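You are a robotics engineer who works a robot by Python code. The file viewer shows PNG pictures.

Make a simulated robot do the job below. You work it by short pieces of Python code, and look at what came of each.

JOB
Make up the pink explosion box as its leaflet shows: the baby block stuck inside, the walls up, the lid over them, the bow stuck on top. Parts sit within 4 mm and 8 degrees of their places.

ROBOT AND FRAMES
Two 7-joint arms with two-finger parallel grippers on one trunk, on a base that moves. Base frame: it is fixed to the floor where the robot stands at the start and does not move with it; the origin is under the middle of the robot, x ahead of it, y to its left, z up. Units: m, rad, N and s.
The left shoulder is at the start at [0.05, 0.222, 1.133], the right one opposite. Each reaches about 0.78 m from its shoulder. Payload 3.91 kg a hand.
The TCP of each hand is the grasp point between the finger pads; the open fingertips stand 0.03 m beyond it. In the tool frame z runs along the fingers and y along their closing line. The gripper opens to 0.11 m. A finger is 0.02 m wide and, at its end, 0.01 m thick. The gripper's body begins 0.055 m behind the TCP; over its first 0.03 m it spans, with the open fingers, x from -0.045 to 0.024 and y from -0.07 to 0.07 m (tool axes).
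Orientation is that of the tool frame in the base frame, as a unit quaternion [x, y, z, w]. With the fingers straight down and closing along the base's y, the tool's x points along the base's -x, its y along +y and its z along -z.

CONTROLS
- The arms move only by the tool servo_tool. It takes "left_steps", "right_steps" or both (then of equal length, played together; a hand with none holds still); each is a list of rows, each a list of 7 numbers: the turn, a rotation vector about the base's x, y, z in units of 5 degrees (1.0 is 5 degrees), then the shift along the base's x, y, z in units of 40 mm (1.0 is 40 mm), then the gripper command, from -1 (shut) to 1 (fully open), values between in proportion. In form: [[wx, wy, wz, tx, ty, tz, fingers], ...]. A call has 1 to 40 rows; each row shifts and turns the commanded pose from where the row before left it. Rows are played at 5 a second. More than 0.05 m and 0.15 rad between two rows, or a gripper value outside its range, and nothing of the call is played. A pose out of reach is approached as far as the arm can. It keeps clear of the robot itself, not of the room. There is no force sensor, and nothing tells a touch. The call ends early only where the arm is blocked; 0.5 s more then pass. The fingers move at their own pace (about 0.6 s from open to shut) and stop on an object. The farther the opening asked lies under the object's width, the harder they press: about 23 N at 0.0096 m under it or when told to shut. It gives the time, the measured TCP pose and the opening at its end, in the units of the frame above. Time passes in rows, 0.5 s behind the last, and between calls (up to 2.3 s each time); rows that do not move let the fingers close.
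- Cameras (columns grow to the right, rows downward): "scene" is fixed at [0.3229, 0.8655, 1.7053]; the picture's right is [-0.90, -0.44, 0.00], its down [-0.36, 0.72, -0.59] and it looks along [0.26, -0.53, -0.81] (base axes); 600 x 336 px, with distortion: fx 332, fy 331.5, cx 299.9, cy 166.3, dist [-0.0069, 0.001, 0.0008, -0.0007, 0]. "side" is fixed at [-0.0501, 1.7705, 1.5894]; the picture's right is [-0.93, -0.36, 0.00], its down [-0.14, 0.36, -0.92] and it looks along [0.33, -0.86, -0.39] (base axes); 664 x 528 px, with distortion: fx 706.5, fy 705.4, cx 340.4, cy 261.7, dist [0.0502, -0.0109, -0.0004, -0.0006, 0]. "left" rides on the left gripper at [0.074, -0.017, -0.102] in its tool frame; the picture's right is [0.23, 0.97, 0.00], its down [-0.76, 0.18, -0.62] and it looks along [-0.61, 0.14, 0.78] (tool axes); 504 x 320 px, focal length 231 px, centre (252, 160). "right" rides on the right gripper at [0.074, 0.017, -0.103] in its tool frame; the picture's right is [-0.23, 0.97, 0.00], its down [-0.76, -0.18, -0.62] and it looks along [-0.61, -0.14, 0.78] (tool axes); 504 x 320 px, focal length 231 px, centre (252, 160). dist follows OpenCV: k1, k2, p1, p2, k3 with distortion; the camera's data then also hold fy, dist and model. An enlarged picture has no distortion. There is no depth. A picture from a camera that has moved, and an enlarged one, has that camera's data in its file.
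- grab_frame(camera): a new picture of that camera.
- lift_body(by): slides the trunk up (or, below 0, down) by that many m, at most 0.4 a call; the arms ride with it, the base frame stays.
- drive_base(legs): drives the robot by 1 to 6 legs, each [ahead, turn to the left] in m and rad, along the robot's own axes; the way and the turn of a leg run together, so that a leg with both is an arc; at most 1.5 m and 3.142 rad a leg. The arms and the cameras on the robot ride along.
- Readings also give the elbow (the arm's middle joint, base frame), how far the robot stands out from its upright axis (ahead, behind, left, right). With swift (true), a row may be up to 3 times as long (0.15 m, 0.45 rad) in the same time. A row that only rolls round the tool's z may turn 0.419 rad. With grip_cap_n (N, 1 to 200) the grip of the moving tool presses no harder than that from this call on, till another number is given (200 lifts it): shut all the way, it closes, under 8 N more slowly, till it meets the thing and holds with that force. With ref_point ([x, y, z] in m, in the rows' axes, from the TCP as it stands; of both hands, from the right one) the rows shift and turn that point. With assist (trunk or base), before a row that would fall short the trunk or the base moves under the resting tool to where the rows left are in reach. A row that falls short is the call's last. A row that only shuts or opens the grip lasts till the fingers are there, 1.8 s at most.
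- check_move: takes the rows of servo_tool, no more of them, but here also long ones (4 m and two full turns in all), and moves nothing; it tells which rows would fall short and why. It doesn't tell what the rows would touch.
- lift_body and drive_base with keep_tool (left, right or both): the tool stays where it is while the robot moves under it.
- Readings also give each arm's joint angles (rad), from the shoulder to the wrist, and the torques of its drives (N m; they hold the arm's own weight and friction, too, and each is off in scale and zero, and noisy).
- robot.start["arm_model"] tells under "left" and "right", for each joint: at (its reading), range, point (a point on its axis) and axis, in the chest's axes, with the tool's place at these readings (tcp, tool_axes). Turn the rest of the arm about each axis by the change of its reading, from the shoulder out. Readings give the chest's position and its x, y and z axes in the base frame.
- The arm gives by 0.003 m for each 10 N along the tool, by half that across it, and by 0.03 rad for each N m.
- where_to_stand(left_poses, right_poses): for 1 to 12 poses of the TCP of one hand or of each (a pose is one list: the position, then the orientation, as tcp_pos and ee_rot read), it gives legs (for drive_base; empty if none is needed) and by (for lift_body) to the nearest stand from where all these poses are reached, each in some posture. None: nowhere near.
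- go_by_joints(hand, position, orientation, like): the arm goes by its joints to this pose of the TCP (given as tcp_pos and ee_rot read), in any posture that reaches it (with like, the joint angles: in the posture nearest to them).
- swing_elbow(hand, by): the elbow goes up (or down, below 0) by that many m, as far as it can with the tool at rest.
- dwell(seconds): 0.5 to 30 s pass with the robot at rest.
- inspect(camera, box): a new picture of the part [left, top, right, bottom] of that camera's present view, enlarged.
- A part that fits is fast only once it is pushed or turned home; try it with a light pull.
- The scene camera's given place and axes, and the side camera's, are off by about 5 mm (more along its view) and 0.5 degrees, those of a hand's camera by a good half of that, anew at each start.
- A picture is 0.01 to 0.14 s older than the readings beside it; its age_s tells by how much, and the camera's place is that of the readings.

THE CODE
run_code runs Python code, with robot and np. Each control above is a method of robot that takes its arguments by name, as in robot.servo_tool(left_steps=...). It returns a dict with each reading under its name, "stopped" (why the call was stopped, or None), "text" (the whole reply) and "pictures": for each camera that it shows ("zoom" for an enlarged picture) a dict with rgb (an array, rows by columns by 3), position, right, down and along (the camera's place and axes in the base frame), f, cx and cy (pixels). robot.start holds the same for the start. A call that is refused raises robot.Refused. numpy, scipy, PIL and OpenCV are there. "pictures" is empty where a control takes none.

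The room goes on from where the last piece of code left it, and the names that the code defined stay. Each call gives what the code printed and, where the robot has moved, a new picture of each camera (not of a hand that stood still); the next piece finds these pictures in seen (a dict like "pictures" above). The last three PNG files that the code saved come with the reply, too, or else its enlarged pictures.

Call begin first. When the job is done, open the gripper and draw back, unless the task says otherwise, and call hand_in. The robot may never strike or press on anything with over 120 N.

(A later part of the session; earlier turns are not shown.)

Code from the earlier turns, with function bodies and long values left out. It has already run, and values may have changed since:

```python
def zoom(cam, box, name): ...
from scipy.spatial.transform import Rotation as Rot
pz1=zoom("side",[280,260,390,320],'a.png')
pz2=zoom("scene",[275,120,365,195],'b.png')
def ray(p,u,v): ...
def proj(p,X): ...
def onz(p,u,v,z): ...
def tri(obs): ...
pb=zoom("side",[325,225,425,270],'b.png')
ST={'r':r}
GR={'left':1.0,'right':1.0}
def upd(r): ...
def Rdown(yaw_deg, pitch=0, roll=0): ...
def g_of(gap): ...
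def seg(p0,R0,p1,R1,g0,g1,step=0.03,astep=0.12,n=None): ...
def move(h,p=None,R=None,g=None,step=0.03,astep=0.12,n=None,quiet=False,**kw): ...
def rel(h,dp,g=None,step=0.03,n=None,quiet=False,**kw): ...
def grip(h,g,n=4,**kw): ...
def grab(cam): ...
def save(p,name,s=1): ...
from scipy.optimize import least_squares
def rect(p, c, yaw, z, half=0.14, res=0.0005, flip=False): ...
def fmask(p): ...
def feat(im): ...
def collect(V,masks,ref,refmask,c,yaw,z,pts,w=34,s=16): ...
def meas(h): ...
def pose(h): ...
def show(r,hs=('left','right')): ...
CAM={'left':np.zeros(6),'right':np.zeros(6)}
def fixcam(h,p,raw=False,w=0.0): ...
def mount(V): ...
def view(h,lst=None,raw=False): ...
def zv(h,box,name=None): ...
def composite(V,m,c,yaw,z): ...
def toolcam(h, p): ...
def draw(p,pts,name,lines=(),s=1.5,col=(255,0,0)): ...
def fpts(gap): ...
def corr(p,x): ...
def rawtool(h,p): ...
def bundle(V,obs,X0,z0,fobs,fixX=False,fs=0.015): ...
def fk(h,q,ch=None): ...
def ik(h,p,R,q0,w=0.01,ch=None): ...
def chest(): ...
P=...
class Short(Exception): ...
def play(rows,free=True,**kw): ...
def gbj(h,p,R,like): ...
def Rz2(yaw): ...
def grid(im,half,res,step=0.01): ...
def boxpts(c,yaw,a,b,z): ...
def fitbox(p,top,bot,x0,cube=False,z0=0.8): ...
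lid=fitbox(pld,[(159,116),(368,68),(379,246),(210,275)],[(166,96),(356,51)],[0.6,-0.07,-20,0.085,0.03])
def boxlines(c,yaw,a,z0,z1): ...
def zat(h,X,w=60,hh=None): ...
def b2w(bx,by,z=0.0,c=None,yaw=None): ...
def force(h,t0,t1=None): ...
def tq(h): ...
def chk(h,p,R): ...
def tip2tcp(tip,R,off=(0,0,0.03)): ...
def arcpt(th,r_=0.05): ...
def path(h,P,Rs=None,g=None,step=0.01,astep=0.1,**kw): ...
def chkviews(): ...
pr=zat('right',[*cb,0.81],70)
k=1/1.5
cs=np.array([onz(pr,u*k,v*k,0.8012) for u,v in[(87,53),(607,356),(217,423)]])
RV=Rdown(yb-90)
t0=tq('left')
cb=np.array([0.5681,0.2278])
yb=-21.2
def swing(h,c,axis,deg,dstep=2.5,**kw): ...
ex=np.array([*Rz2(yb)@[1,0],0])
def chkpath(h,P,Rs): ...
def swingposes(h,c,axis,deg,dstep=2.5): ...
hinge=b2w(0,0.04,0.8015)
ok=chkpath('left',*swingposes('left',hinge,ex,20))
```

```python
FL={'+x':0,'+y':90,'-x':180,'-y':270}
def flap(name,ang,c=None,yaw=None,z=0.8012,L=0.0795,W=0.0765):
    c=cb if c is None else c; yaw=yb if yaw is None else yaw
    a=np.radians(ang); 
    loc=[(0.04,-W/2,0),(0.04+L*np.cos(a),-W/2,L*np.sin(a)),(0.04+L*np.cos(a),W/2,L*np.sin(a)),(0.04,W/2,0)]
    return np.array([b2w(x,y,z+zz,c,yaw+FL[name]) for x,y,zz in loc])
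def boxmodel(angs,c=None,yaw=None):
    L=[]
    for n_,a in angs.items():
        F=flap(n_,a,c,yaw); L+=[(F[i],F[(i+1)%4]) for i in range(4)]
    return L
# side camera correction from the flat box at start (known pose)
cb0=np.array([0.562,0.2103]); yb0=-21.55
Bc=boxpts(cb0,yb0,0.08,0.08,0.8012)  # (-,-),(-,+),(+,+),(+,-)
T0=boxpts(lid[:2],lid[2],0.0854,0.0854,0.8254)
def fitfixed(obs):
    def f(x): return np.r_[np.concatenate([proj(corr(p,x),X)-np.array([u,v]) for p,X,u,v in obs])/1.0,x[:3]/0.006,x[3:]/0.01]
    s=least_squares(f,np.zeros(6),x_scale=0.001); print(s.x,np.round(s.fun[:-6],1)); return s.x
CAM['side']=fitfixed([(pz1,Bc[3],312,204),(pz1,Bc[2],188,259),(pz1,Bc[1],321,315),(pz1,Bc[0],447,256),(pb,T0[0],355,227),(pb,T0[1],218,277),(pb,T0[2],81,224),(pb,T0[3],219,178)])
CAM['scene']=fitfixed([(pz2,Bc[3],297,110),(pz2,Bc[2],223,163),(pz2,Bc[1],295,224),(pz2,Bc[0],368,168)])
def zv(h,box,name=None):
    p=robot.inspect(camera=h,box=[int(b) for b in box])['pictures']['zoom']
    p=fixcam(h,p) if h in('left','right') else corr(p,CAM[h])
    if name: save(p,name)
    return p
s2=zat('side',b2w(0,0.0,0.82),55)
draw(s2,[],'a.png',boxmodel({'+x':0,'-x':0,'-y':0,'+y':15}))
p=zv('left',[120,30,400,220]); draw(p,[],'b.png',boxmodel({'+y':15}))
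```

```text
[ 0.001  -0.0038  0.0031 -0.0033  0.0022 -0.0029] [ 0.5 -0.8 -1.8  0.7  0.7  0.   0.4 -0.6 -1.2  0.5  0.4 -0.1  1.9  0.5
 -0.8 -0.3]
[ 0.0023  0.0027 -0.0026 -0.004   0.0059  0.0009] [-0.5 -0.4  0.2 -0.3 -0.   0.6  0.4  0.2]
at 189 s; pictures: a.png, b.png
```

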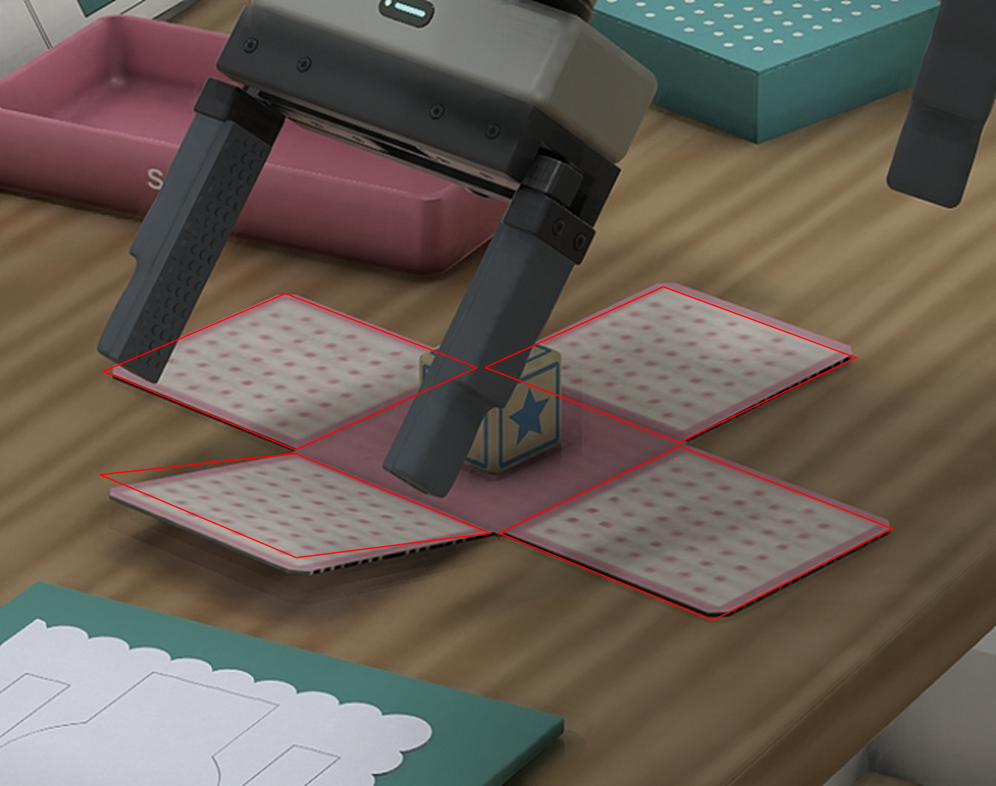

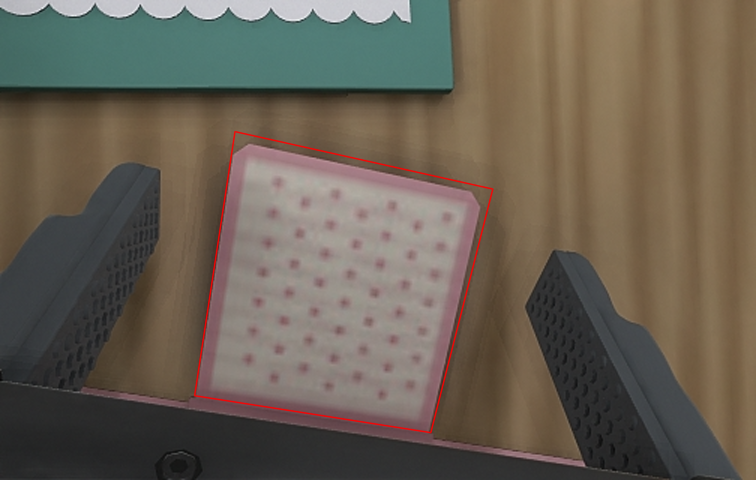

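```python
rel('left',[0,0.02,0.05],quiet=True)
move('right',[0.47,0.0,0.95],Rdown(45,20))
def udir(name): return np.array([*Rz2(yb+FL[name])@[1,0],0])
def haxis(name): return np.cross(udir(name),[0,0,1.])   # positive = folding up
def hingept(name): return b2w(0,0,0.8015)+0.04*udir(name)
def onflap(name,ang,r_): a=np.radians(ang); return hingept(name)+r_*(np.cos(a)*udir(name)+np.sin(a)*np.array([0,0,1.]))
def Redge(name,lam,camout=True):
    return Rdown(yb+FL[name]+180,lam) if camout else Rdown(yb+FL[name],-lam)
move('left',b2w(0.03,0.08,0.92),Rdown(yb-90),g=g_of(0.096))
move('left',b2w(0.08,0.02,0.91),Rdown(yb-180))
def touchdown(h,zmin=0.826,thr=2.5):
    t0=tq(h); 
    for i in range(12):
        r=rel(h,[0,0,-0.001],quiet=True,free=False); F=force(h,t0); z=pose(h)[0][2]
        if (F[2]>thr and z<0.8305) or z<zmin: break
    print('touch',z,meas(h)[0],F)
p0=b2w(0.10,0,0.833); R0=Redge('+x',0)
P=[p0];Rs=[R0]
for a in range(5,66,5):
    D=Rot.from_rotvec(haxis('+x')*np.radians(a)); P.append(hingept('+x')+D.apply(p0-hingept('+x'))); Rs.append(D*R0)
chkpath('left',P,Rs)
p=view('left'); draw(p,[],'a.png',boxmodel({'+x':0,'-x':0,'-y':0,'+y':12}))
```

```text
!! off right [-0.0011  0.0156 -0.0048] [-0.0052  0.0055 -0.0636] None | t: 192.1
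left_tcp_pos: [0.593, 0.3153, 0.9116]
left_ee_rot: [0.775, 0.533, 0.281, -0.191]
left_finger_gap: 0.1002
left_joint angles: [1.705, 0.204, -2.007, 1.539, 1.436, -1.805, -0.417]
left_joint torques: [14.57, 0.56, 5.39, -0.18, -0.09, -0.8, -0.07]
left_elbow: [0.51, 0.4651, 1.1698]
right_tcp_po
Traceback (most recent call last):
  File "code42", line 3, in <module>
    move('right',[0.47,0.0,0.95],Rdown(45,20))
    ~~~~^^^^^^^^^^^^^^^^^^^^^^^^^^^^^^^^^^^^^^
  File "code8", line 38, in move
    r=play({h:seg(p0,R0,p,R,g,g,step,astep,n)},**kw)
  File "code21", line 7, in play
    if any(EST[h] is not before[h] for h in rows): raise Short('fell short or stopped')
                                                   ^^^^^^^^^^^^^^^^^^^^^^^^^^^^^^^^^^^^
Short: fell short or stopped
at 192 s; pictures: scene, right, left, side
```

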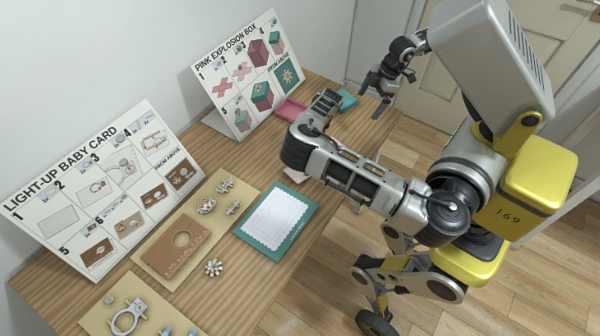

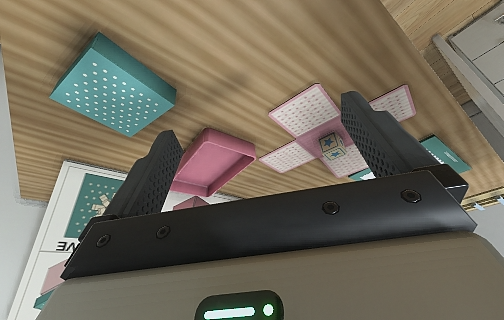

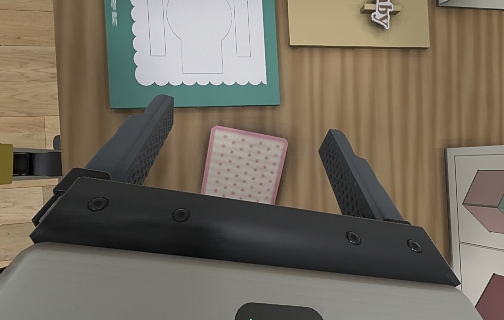

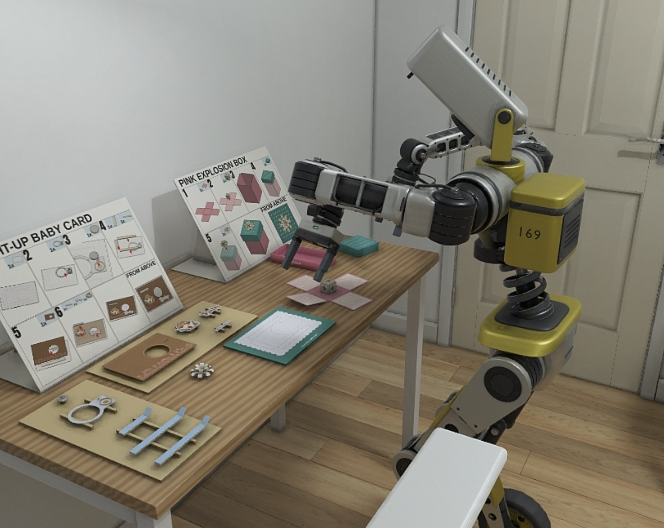

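```python
move('right',[0.44,-0.06,1.06],Rdown(20))
q0=np.array(ST['r']['right_joint angles']); q0[4]+=np.pi; q0[5]*=-1; q0[6]+=np.pi
q,e=ik('right',np.array([0.44,-0.06,1.06]),Rdown(20),q0); print(q,e)
gbj('right',[0.44,-0.06,1.06],Rdown(20),q)
move('right',[0.46,-0.02,1.0],Rdown(40,10),quiet=True)
move('right',[0.48,0.0,0.97],Rdown(55,15),quiet=True)
move('right',b2w(-0.0,-0.22,0.94),Rdown(yb+90,25))
def udir(name): return np.array([*Rz2(yb+FL[name])@[1,0],0])
def haxis(name): return np.cross(udir(name),[0,0,1.])   # positive = folding up
def hingept(name): return b2w(0,0,0.8015)+0.04*udir(name)
def onflap(name,ang,r_): a=np.radians(ang); return hingept(name)+r_*(np.cos(a)*udir(name)+np.sin(a)*np.array([0,0,1.]))
def Redge(name,lam,camout=True):
    return Rdown(yb+FL[name]+180,lam) if camout else Rdown(yb+FL[name],-lam)
move('left',b2w(0.03,0.08,0.92),Rdown(yb-90),g=g_of(0.096))
move('left',b2w(0.08,0.02,0.91),Rdown(yb-180))
def touchdown(h,zmin=0.826,thr=2.5):
    t0=tq(h); 
    for i in range(12):
        r=rel(h,[0,0,-0.001],quiet=True,free=False); F=force(h,t0); z=pose(h)[0][2]
        if (F[2]>thr and z<0.8305) or z<zmin: break
    print('touch',z,meas(h)[0],F)
def arcposes(name,p0,R0,deg,dstep=5):
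    P=[p0];Rs=[R0]; n=int(np.ceil(abs(deg)/dstep))
    for i in range(1,n+1):
        D=Rot.from_rotvec(haxis(name)*np.radians(deg*i/n)); P.append(hingept(name)+D.apply(p0-hingept(name))); Rs.append(D*R0)
    return P,Rs
chkpath('left',*arcposes('+x',b2w(0.10,0,0.833),Redge('+x',0),65))
p=view('left'); draw(p,[],'a.png',boxmodel({'+x':0,'-x':0,'-y':0,'+y':12}))
```

```text
right [ 0.4393 -0.06    1.0605] d(mm) [-0.6  0.   0.5] dr(mrad) [ 2.  1. -2.] gap 0.11 q [ 2.08  1.06 -1.79  1.96 -1.26  1.69 -2.82] tq [9.99, -3.9, 6.65, -2.15, -0.02, 0.05, 0.02]
[ 2.0735  1.0565 -1.7942  1.9537  1.8774 -1.6816  0.3186] 5.105134398037982e-07
gbj err [-0.0001  0.      0.    ] [0.0013 0.0043 0.0006] None
right [ 0.4399 -0.06    1.06  ] d(mm) [0. 0. 0.] dr(mrad) [0. 0. 0.] gap 0.11 q [ 1.99  1.06 -1.7   1.95  1.85 -1.72  0.33] tq [10.32, -3.26, 6.54, -2.0, -0.03, -0.2, 0.02]
right [0.4884 0.0227 0.9401] d(mm) [-0.4 -0.1  0.5] dr(mrad) [ 4. -2. -0.] gap 0.11 q [ 1.61  1.03 -1.7   1.96  1.78 -1.09 -0.56] tq [12.08, -0.82, 7.09, -0.51, 0.08, 0.16, 0.12]
left [0.6249 0.2914 0.9201] d(mm) [-0.7 -0.7  0.4] dr(mrad) [-4. -1.  0.] gap 0.096 q [ 1.6   0.5  -1.72  1.49  1.61 -1.44 -0.74] tq [14.7, 0.35, 6.49, 0.02, 0.22, -0.11, -0.09]
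left [0.6501 0.2174 0.91  ] d(mm) [ 1.1 -1.2 -0.1] dr(mrad) [ 2.  3. -2.] gap 0.096 q [ 1.54  0.21 -1.65  1.11  1.58 -1.49 -2.39] tq [16.0, 0.24, 5.73, 0.59, 0.03, -0.11, -0.06]
every row is in reach
at 207 s; pictures: scene, right, left, side, a.png
```

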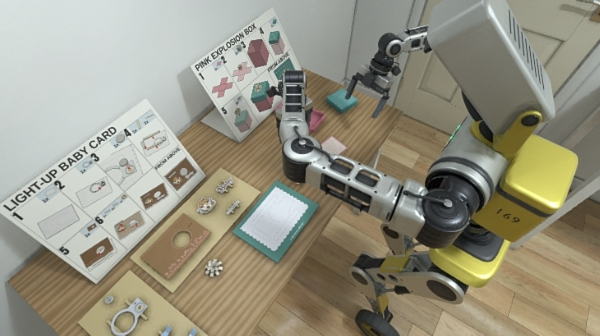

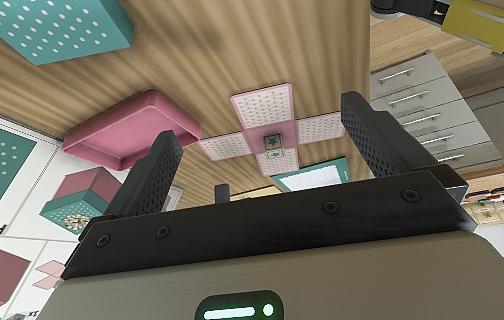

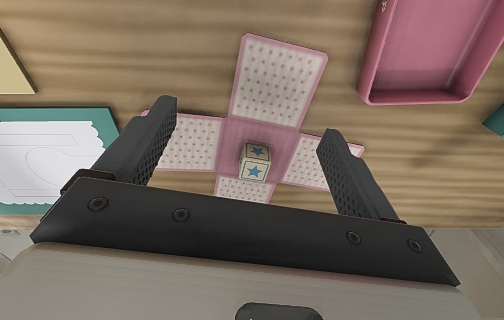

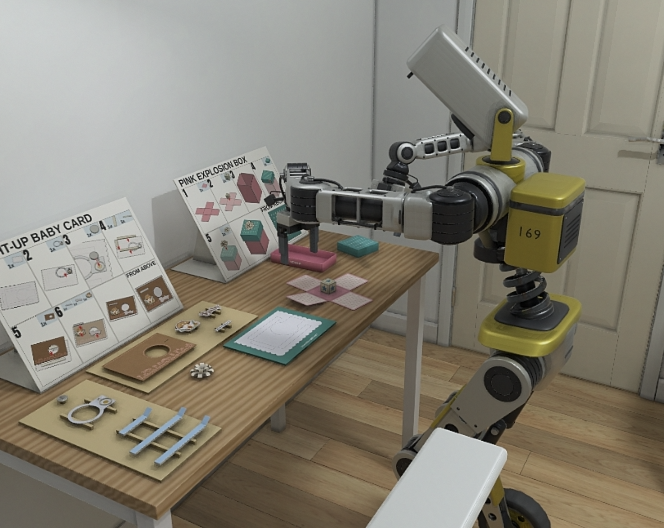

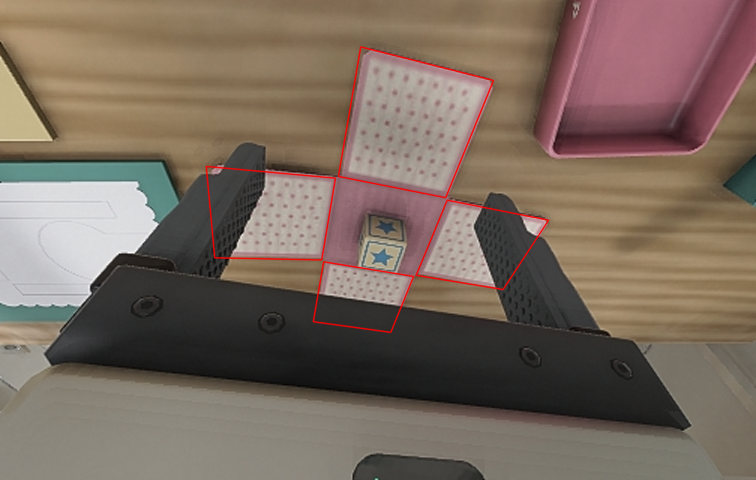

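```python
def fold(h,name,deg,**kw):
    return swing(h,hingept(name),haxis(name),deg,free=False,**kw)
move('left',b2w(0.10,0,0.87),Redge('+x',0),g=g_of(0.094))
move('left',b2w(0.10,0,0.834),Redge('+x',0),step=0.012)
touchdown('left')
rel('left',[0,0,0.0006],free=False,quiet=True)
grip('left',g_of(0.066),n=6,free=False,grip_cap_n=16)
assert 0.073<ST['r']['left_finger_gap']<0.079
r=fold('left','+x',62); show(r,('left',))
p=zat('right',b2w(0.02,0,0.83),80); draw(p,[],'a.png',boxmodel({'+x':62,'-x':0,'-y':0,'+y':12}))
p=view('left'); draw(p,[],'b.png',boxmodel({'+x':62,'-x':0,'-y':0,'+y':12}))
```

```text
left [0.6613 0.1915 0.8701] d(mm) [-0.3 -0.9  1.1] dr(mrad) [-3.  1. -2.] gap 0.0941 q [ 1.47  0.08 -1.68  0.91  1.56 -1.42 -2.47] tq [16.4, 0.07, 5.01, 0.66, 0.06, -0.04, 0.01]
left [0.6614 0.1916 0.8338] d(mm) [ 0.2  0.1 -1.1] dr(mrad) [-4.  1. -2.] gap 0.0941 q [ 1.4   0.06 -1.69  0.84  1.53 -1.36 -2.5 ] tq [15.56, -0.88, 4.48, 0.39, 0.02, 0.03, -0.08]
touch 0.8268439999999999 [0.6625 0.1912 0.83  ] [-1.0812  1.1262  4.2636]
left gap 0.0762
left [0.6103 0.2114 0.8667] d(mm) [-0.9 -0.8  0.8] dr(mrad) [-1.  6. -2.] gap 0.0762 q [ 1.33  0.43 -1.95  1.9   0.04 -1.28 -1.3 ] tq [12.28, 0.11, 5.76, 1.99, -0.5, -0.16, -0.04]
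at 220 s; pictures: scene, left, side, a.png, b.png
```

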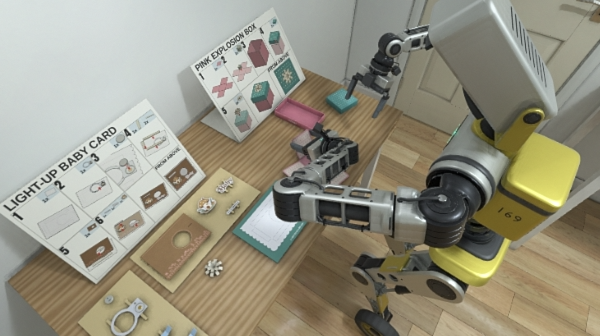

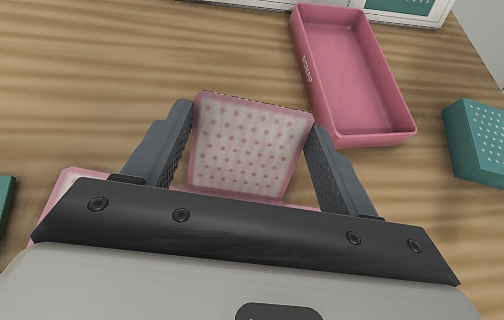

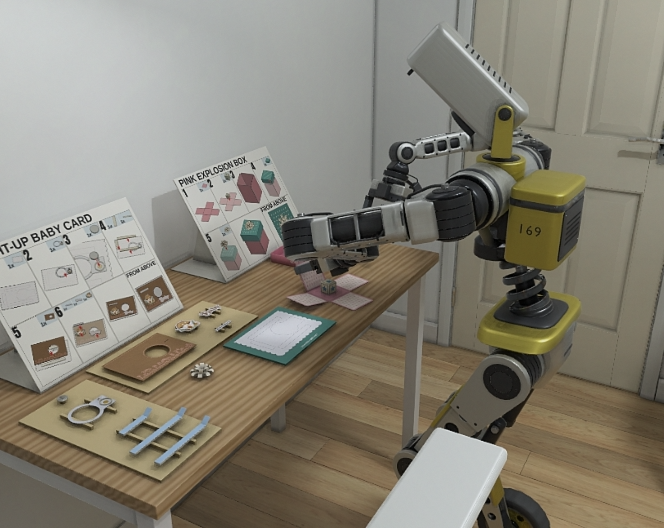

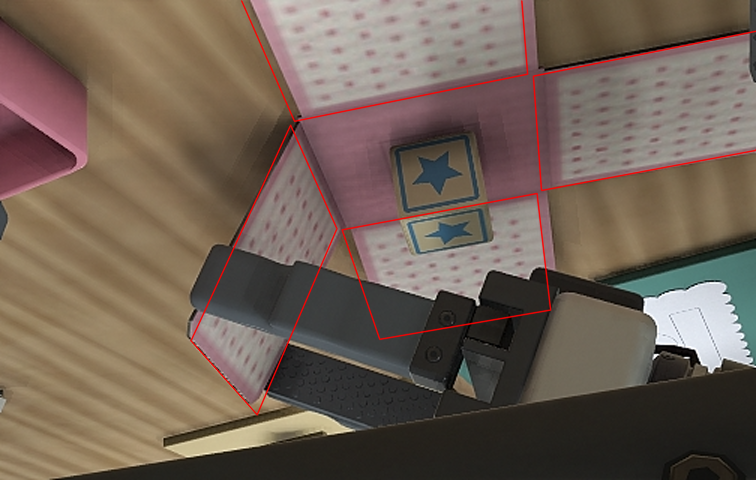

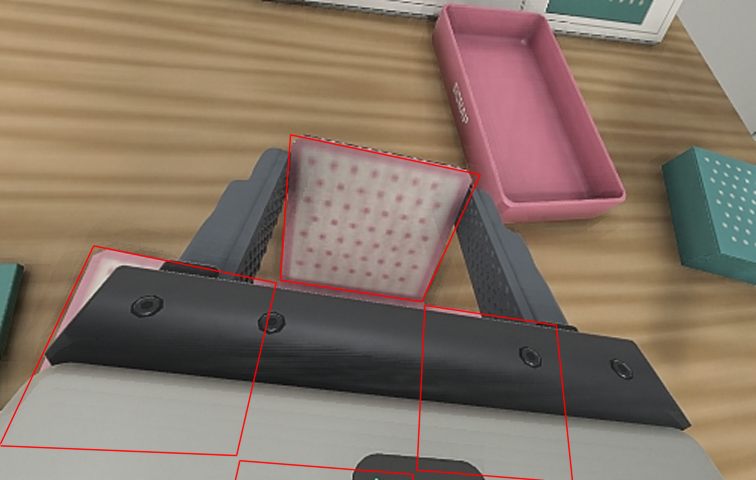

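```python
fold('left','+x',-22)
grip('left',g_of(0.10),free=False)
move('left',b2w(0.11,0,0.91),Redge('+x',0))
ANG={'+x':35,'-x':0,'-y':0,'+y':12}
p=zat('right',b2w(0.02,0,0.83),80); draw(p,[],'a.png',boxmodel(ANG))
s=zat('side',b2w(0,0.0,0.82),55); draw(s,[],'b.png',boxmodel(ANG))
```

```text
left gap 0.1001
left [0.6707 0.1881 0.91  ] d(mm) [ 0.2  0.4 -0.2] dr(mrad) [-1.  6. -2.] gap 0.1001 q [ 1.53  0.06 -1.65  0.85  1.6  -1.48 -2.5 ] tq [15.76, -0.57, 4.91, 0.23, 0.14, -0.11, -0.09]
at 225 s; pictures: scene, left, side, a.png, b.png
```

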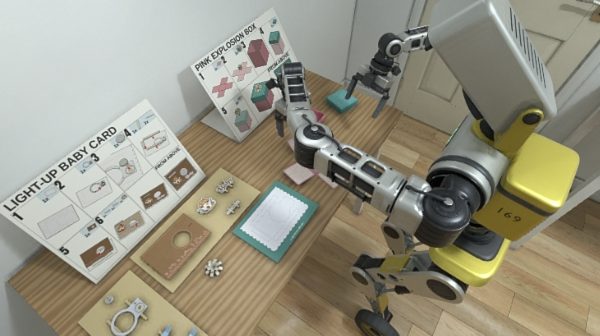

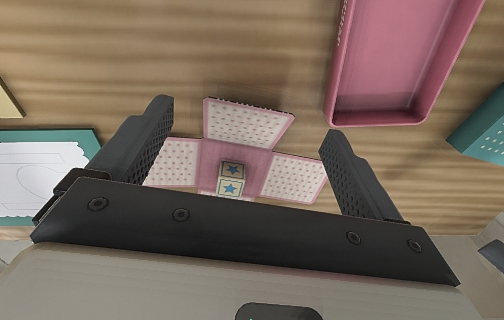

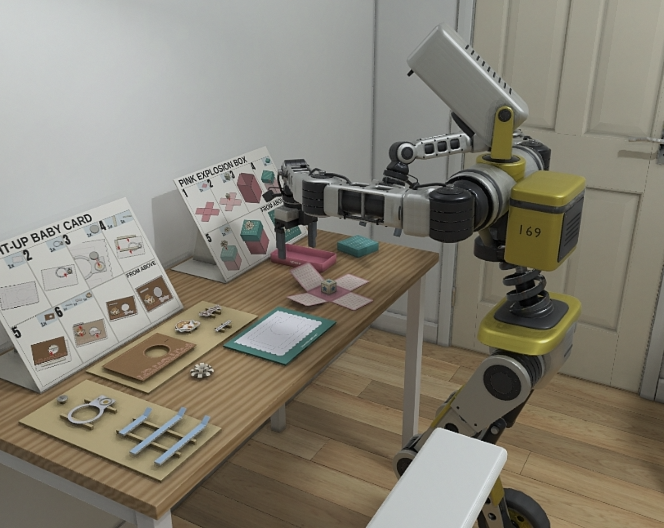

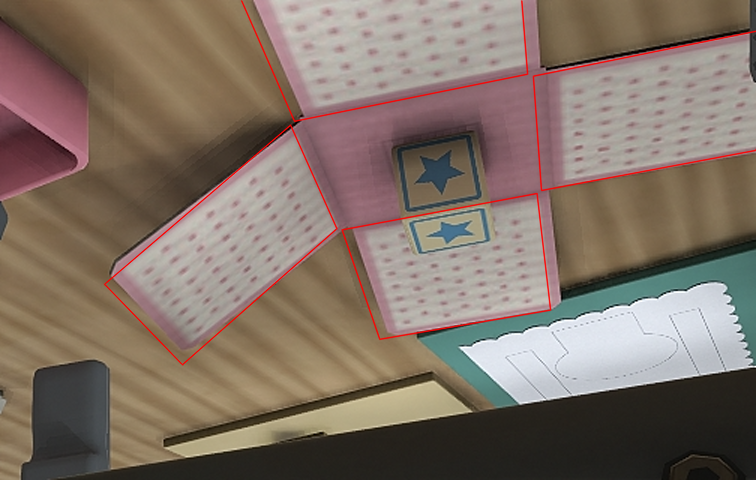

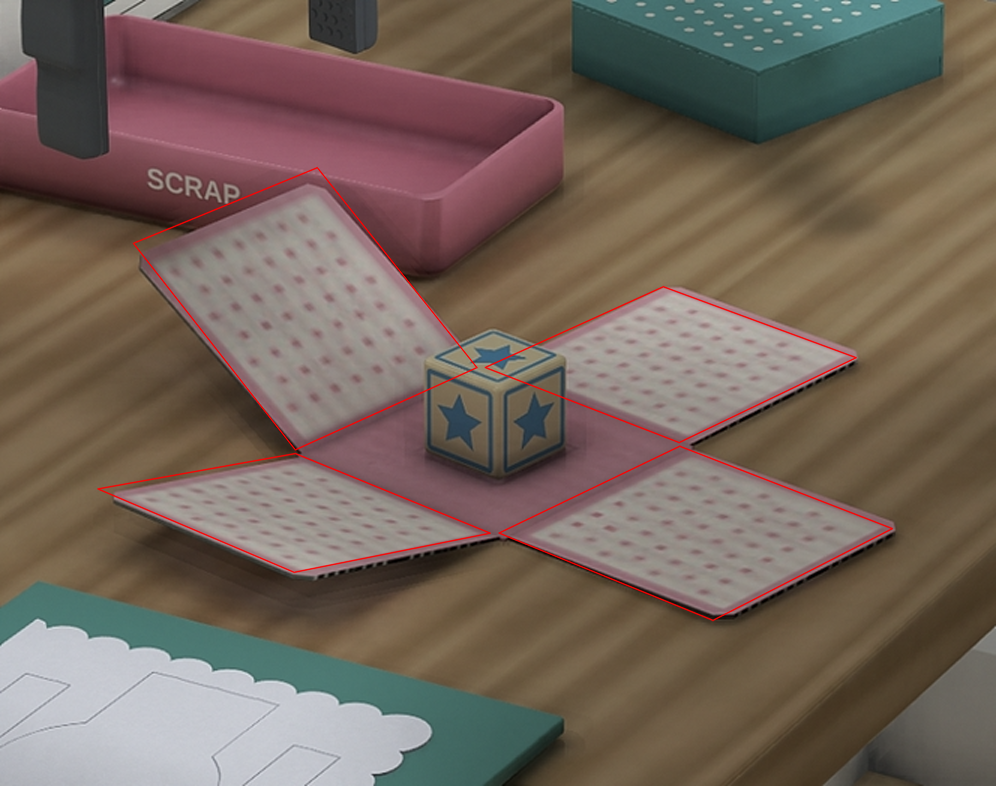

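```python
cb=b2w(-0.0012,0)[:2]; ANG['+x']=33.5
move('left',b2w(0.0,0.04,0.93),Rdown(yb-100),g=g_of(0.094))
move('left',b2w(-0.10,0,0.88),Redge('-x',0))
ok=chkpath('left',*arcposes('-x',b2w(-0.10,0,0.833),Redge('-x',0),45))
p=view('left'); draw(p,[],'a.png',boxmodel(ANG))
```

```text
left [0.5815 0.2658 0.9302] d(mm) [0.3 1.7 1.2] dr(mrad) [-5. -1.  4.] gap 0.0938 q [ 1.62  0.48 -1.66  1.64  1.61 -1.49 -0.74] tq [13.67, -0.51, 6.48, -0.2, 0.21, -0.17, -0.1]
left [0.4737 0.2642 0.8803] d(mm) [-0.  -1.7  2.3] dr(mrad) [ 3. -1.  3.] gap 0.0938 q [ 1.5   0.48 -1.72  2.    1.44 -1.44  1.38] tq [11.9, -0.37, 6.35, 1.32, 0.14, -0.18, -0.02]
every row is in reach
at 231 s; pictures: scene, left, side, a.png
```

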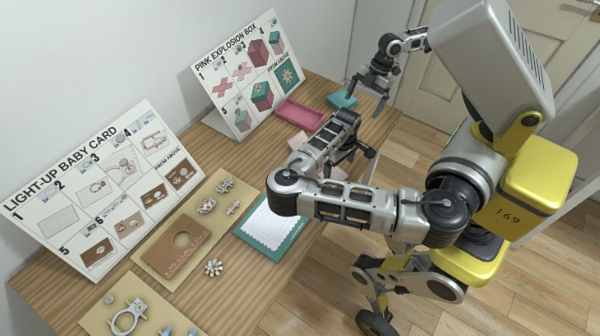

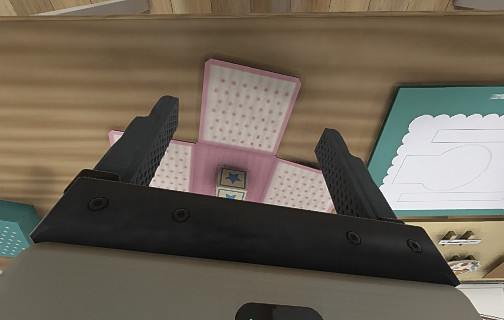

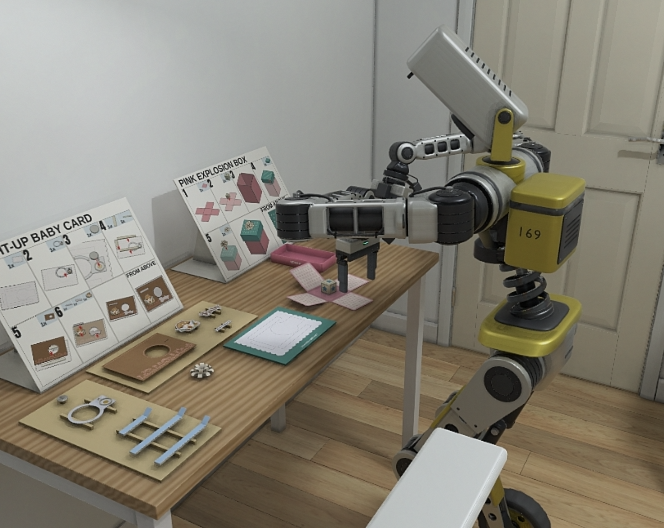

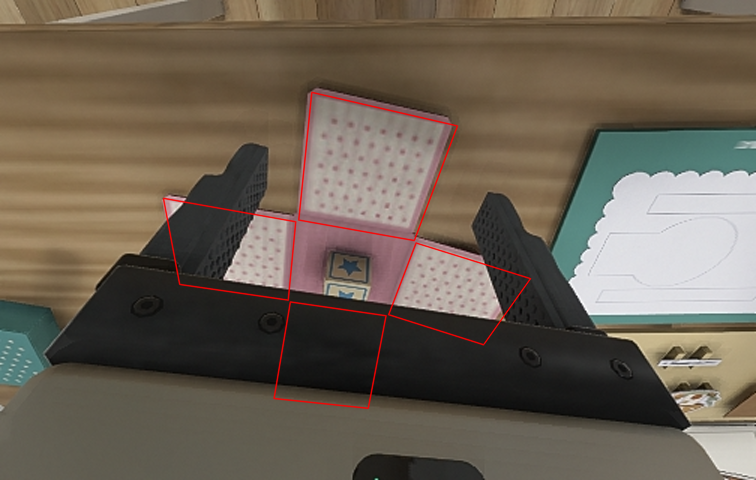

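```python
cb=b2w(-0.001,-0.0006)[:2]
def stage1(h,name,deg):
    move(h,onflap(name,0,0.06)+[0,0,0.0325],Redge(name,0),g=g_of(0.094),step=0.012)
    touchdown(h)
    rel(h,[0,0,0.0008],free=False,quiet=True)
    grip(h,g_of(0.066),n=6,free=False,grip_cap_n=16)
    assert 0.073<ST['r'][h+'_finger_gap']<0.079
    r=fold(h,name,deg); show(r,(h,))
    fold(h,name,-24)
    grip(h,g_of(0.098),free=False)
    ANG[name]=deg-28.5
stage1('left','-x',45)
move('left',b2w(-0.09,0,0.92),Redge('-x',0))
s=zat('side',b2w(0,0.0,0.82),55); draw(s,[],'b.png',boxmodel(ANG))
move('right',[0.46,-0.10,1.02],Rdown(50,10))
move('left',b2w(-0.04,-0.06,0.92),Rdown(yb+45))
ok=chkpath('left',*arcposes('-y',b2w(0,-0.10,0.833),Redge('-y',0),68))
```

```text
left [0.4726 0.2641 0.834 ] d(mm) [ 0.3 -0.5  0.4] dr(mrad) [ 1. -2. -2.] gap 0.0938 q [ 1.41  0.47 -1.78  1.95  1.33 -1.37  1.37] tq [11.77, -0.18, 5.93, 1.77, 0.1, -0.05, 0.01]
touch 0.8280479999999999 [0.4731 0.2648 0.8304] [-0.5812  0.8784  3.4945]
left gap 0.0762
left [0.507  0.2508 0.8632] d(mm) [0.4 0.2 0.5] dr(mrad) [-2. -2.  3.] gap 0.0761 q [ 1.34  0.15 -1.67  1.05  2.   -1.9   0.81] tq [14.35, -0.92, 4.89, 1.2, 0.63, -0.65, -0.06]
left gap 0.0979
left [0.4822 0.2607 0.9203] d(mm) [1.7 0.6 1.9] dr(mrad) [-3. -7. -0.] gap 0.0979 q [ 1.58  0.49 -1.67  1.99  1.53 -1.48  1.35] tq [12.15, 0.0, 6.17, 0.27, 0.18, -0.13, -0.05]
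right [ 0.4601 -0.0997  1.0206] d(mm) [0.3 1.3 2.6] dr(mrad) [ 3. -2.  2.] gap 0.11 q [ 1.83  1.2  -1.64  1.89  1.78 -1.54 -0.4 ] tq [9.67, -2.85, 7.39, -0.71, -0.02, 0.04, 0.08]
left [0.5068 0.1866 0.9202] d(mm) [-0.4  0.5  1.1] dr(mrad) [2. 0. 3.] gap 0.0979 q [ 1.57  0.24 -1.65  1.67  1.56 -1.5   2.07] tq [12.93, -0.39, 6.54, 0.32, 0.05, -0.01, -0.1]
every row is in reach
at 249 s; pictures: scene, right, left, side, b.png
```

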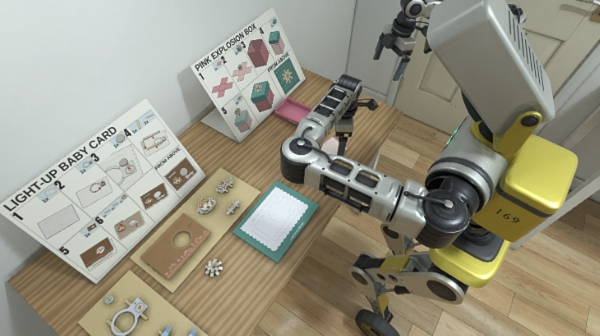

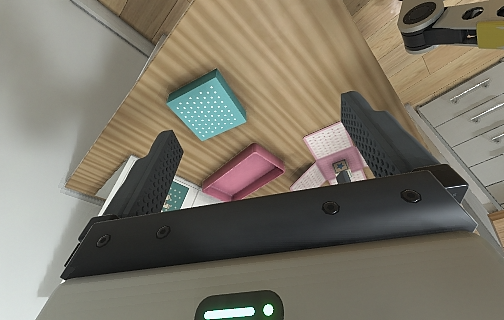

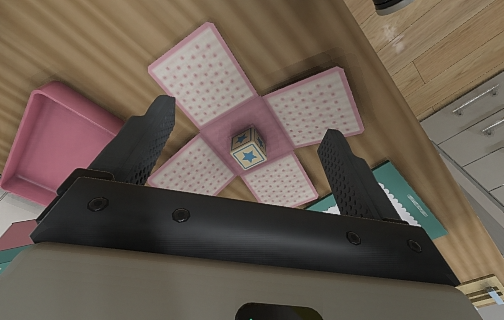

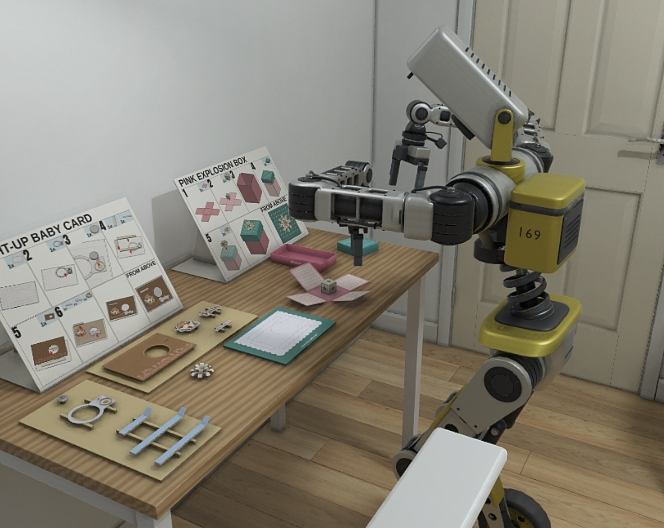

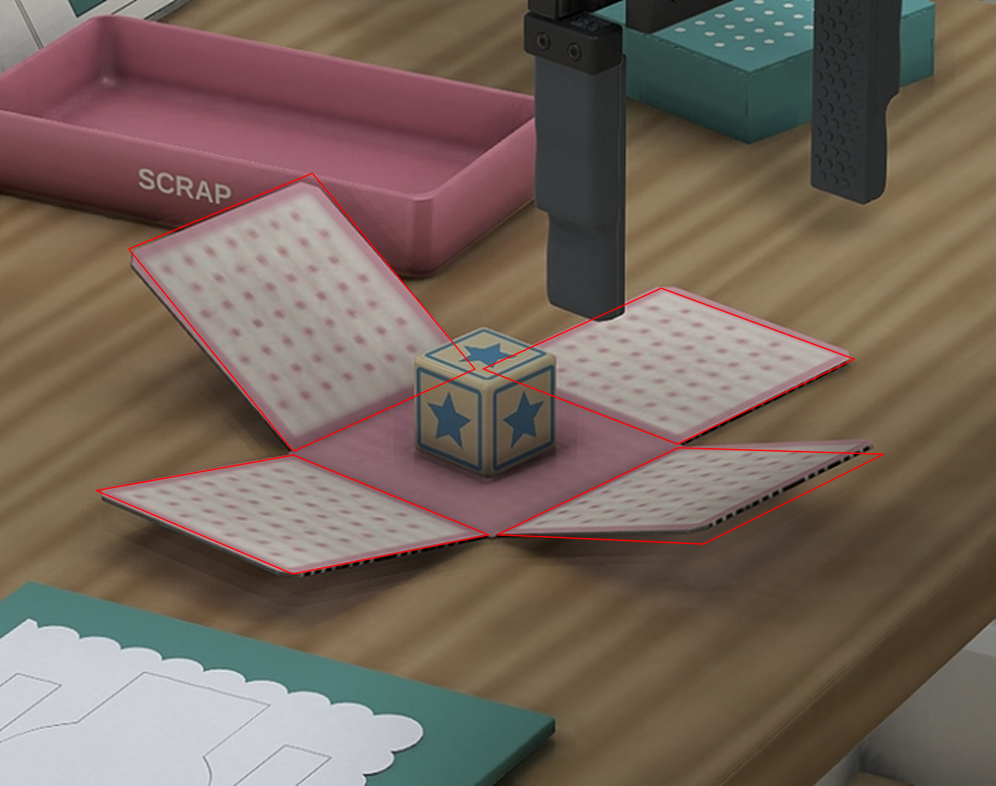

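```python
ANG['-x']=20; cb=b2w(0.0005,0.0003)[:2]
move('left',b2w(0,-0.10,0.88),Redge('-y',0),g=g_of(0.094))
stage1('left','-y',68)
move('left',b2w(0,-0.08,0.93),Redge('-y',0))
s=zat('side',b2w(0,0.0,0.82),55); draw(s,[],'b.png',boxmodel(ANG))
```

```text
left [0.5303 0.135  0.8803] d(mm) [0.5 0.6 1.8] dr(mrad) [ 4. -3.  3.] gap 0.0941 q [ 1.49  0.05 -1.68  1.37  1.52 -1.45  2.74] tq [13.71, -0.78, 6.17, 0.49, 0.23, -0.15, -0.09]
left [0.5303 0.135  0.8343] d(mm) [0.6 0.7 2.6] dr(mrad) [ 3. -4. -1.] gap 0.0941 q [ 1.41  0.04 -1.72  1.32  1.45 -1.38  2.72] tq [13.4, -0.92, 5.86, 0.69, 0.01, 0.06, -0.11]
touch 0.827348 [0.5302 0.1345 0.8304] [-0.1619  0.9055  4.3195]
left gap 0.0759
left [0.5528 0.1929 0.867 ] d(mm) [-1.4 -0.3  1.2] dr(mrad) [3. 2. 1.] gap 0.0759 q [ 0.85  0.56 -1.13  1.42  2.14 -0.99  1.74] tq [12.79, 1.3, 5.52, 3.76, 0.83, 0.2, 0.0]
left gap 0.098
left [0.5375 0.1535 0.9302] d(mm) [ 0.3 -0.5  1.4] dr(mrad) [ 5. -1.  0.] gap 0.098 q [ 1.58  0.12 -1.64  1.43  1.59 -1.51  2.73] tq [14.37, -0.44, 6.06, 0.09, 0.18, -0.12, 0.0]
at 270 s; pictures: scene, left, side, b.png
```

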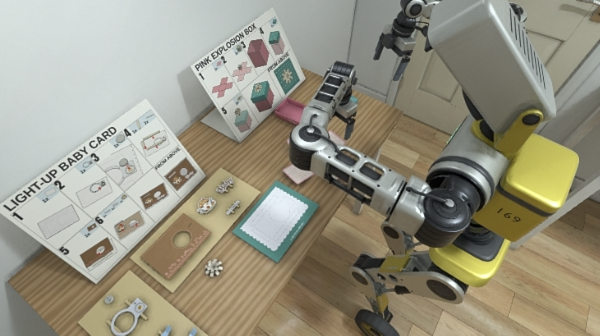

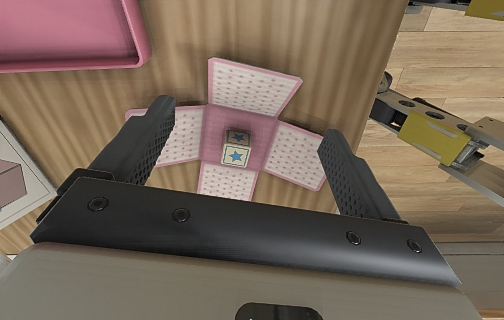

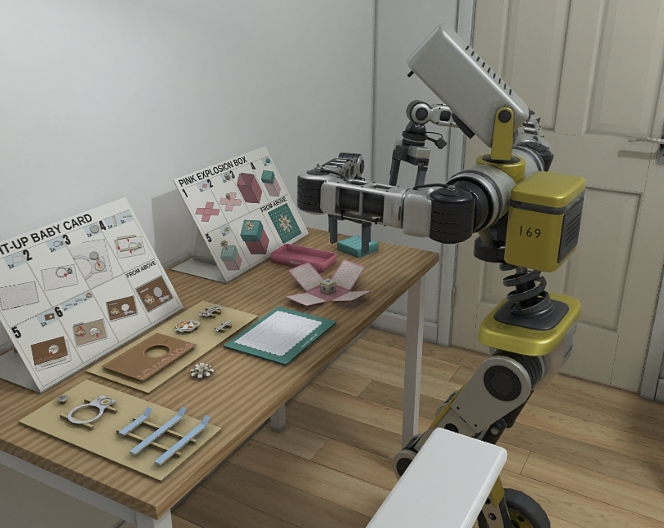

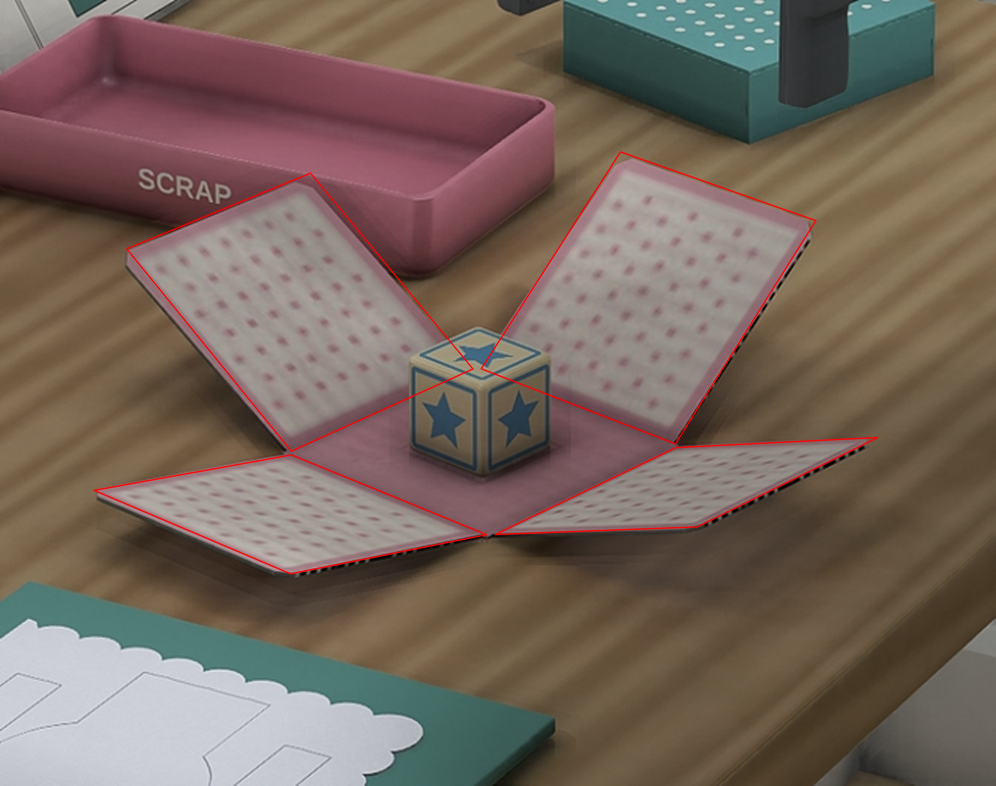

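```python
cb=b2w(0.0004,0.0)[:2]; ANG['-y']=39
def edgepose(name,lam,r_=0.06,deep=0.006,camout=True):
    R=Redge(name,lam,camout); return onflap(name,ANG[name],r_)-R.apply([0,0,0.03-deep]),R
def stage2(h,name,lam,deg,back=24,deep=0.006,r_=0.06,camout=True):
    p,R=edgepose(name,lam,r_,deep,camout)
    move(h,p-R.apply([0,0,0.04]),R,g=g_of(0.094))
    assert chkpath(h,*arcposes(name,p,R,deg))
    move(h,p,R,step=0.012)
    grip(h,g_of(0.066),n=6,free=False,grip_cap_n=16)
    assert 0.073<ST['r'][h+'_finger_gap']<0.079
    r=fold(h,name,deg); show(r,(h,))
    top=dict(ANG); top[name]+=deg
    s=zat('side',b2w(0,0.0,0.83),55); draw(s,[],'a.png',boxmodel(top))
    fold(h,name,-back)
    grip(h,g_of(0.094),free=False)
    ANG[name]=top[name]-28
    p,R=pose(h); move(h,p-R.apply([0,0,0.045]),R,step=0.015)
move('left',b2w(0,0,0.95),Rdown(yb),quiet=True)
move('left',b2w(0,0.08,0.93),Rdown(yb-80),quiet=True)
stage2('left','+y',25,60)
move('left',b2w(0.04,0.04,0.95),Rdown(yb-130))
s=zat('side',b2w(0,0.0,0.82),55); draw(s,[],'b.png',boxmodel(ANG))
```

```text
left [0.6123 0.3452 0.8717] d(mm) [ 0.3 -0.1 -2.1] dr(mrad) [-3. -2. -2.] gap 0.0941 q [ 1.31  0.83 -1.5   1.56  1.78 -1.21 -1.08] tq [12.71, 1.05, 6.89, 1.8, 0.55, 0.26, -0.08]
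every row is in reach
left [0.6062 0.3294 0.8359] d(mm) [ 0.3 -0.1  1. ] dr(mrad) [-2. -3. -1.] gap 0.0941 q [ 1.24  0.78 -1.52  1.53  1.73 -1.14 -1.07] tq [12.68, 1.46, 6.42, 2.0, 0.42, 0.18, 0.01]
left gap 0.0758
left [0.583  0.2696 0.8783] d(mm) [0.3 0.6 0.8] dr(mrad) [-3.  1. -1.] gap 0.0758 q [ 1.55  0.12 -1.89  1.41  1.35 -1.81 -0.42] tq [12.91, 0.28, 4.98, 0.47, 0.1, -0.49, -0.02]
left gap 0.0939
left [0.5907 0.2903 0.9139] d(mm) [-2.1 -0.3 -0.3] dr(mrad) [-5.  4. -1.] gap 0.0939 q [ 1.59  0.44 -1.7   1.62  1.48 -1.6  -0.55] tq [14.01, -0.48, 6.25, 0.03, 0.06, -0.29, -0.01]
left [0.6186 0.2509 0.95  ] d(mm) [ 0.2  0.3 -0. ] dr(mrad) [ -1.   3. -10.] gap 0.0939 q [ 1.59  0.39 -1.59  1.42  1.6  -1.56 -1.4 ] tq [14.37, -0.16, 6.39, 0.56, 0.04, 0.05, 0.01]
at 293 s; pictures: scene, left, side, a.png, b.png
```

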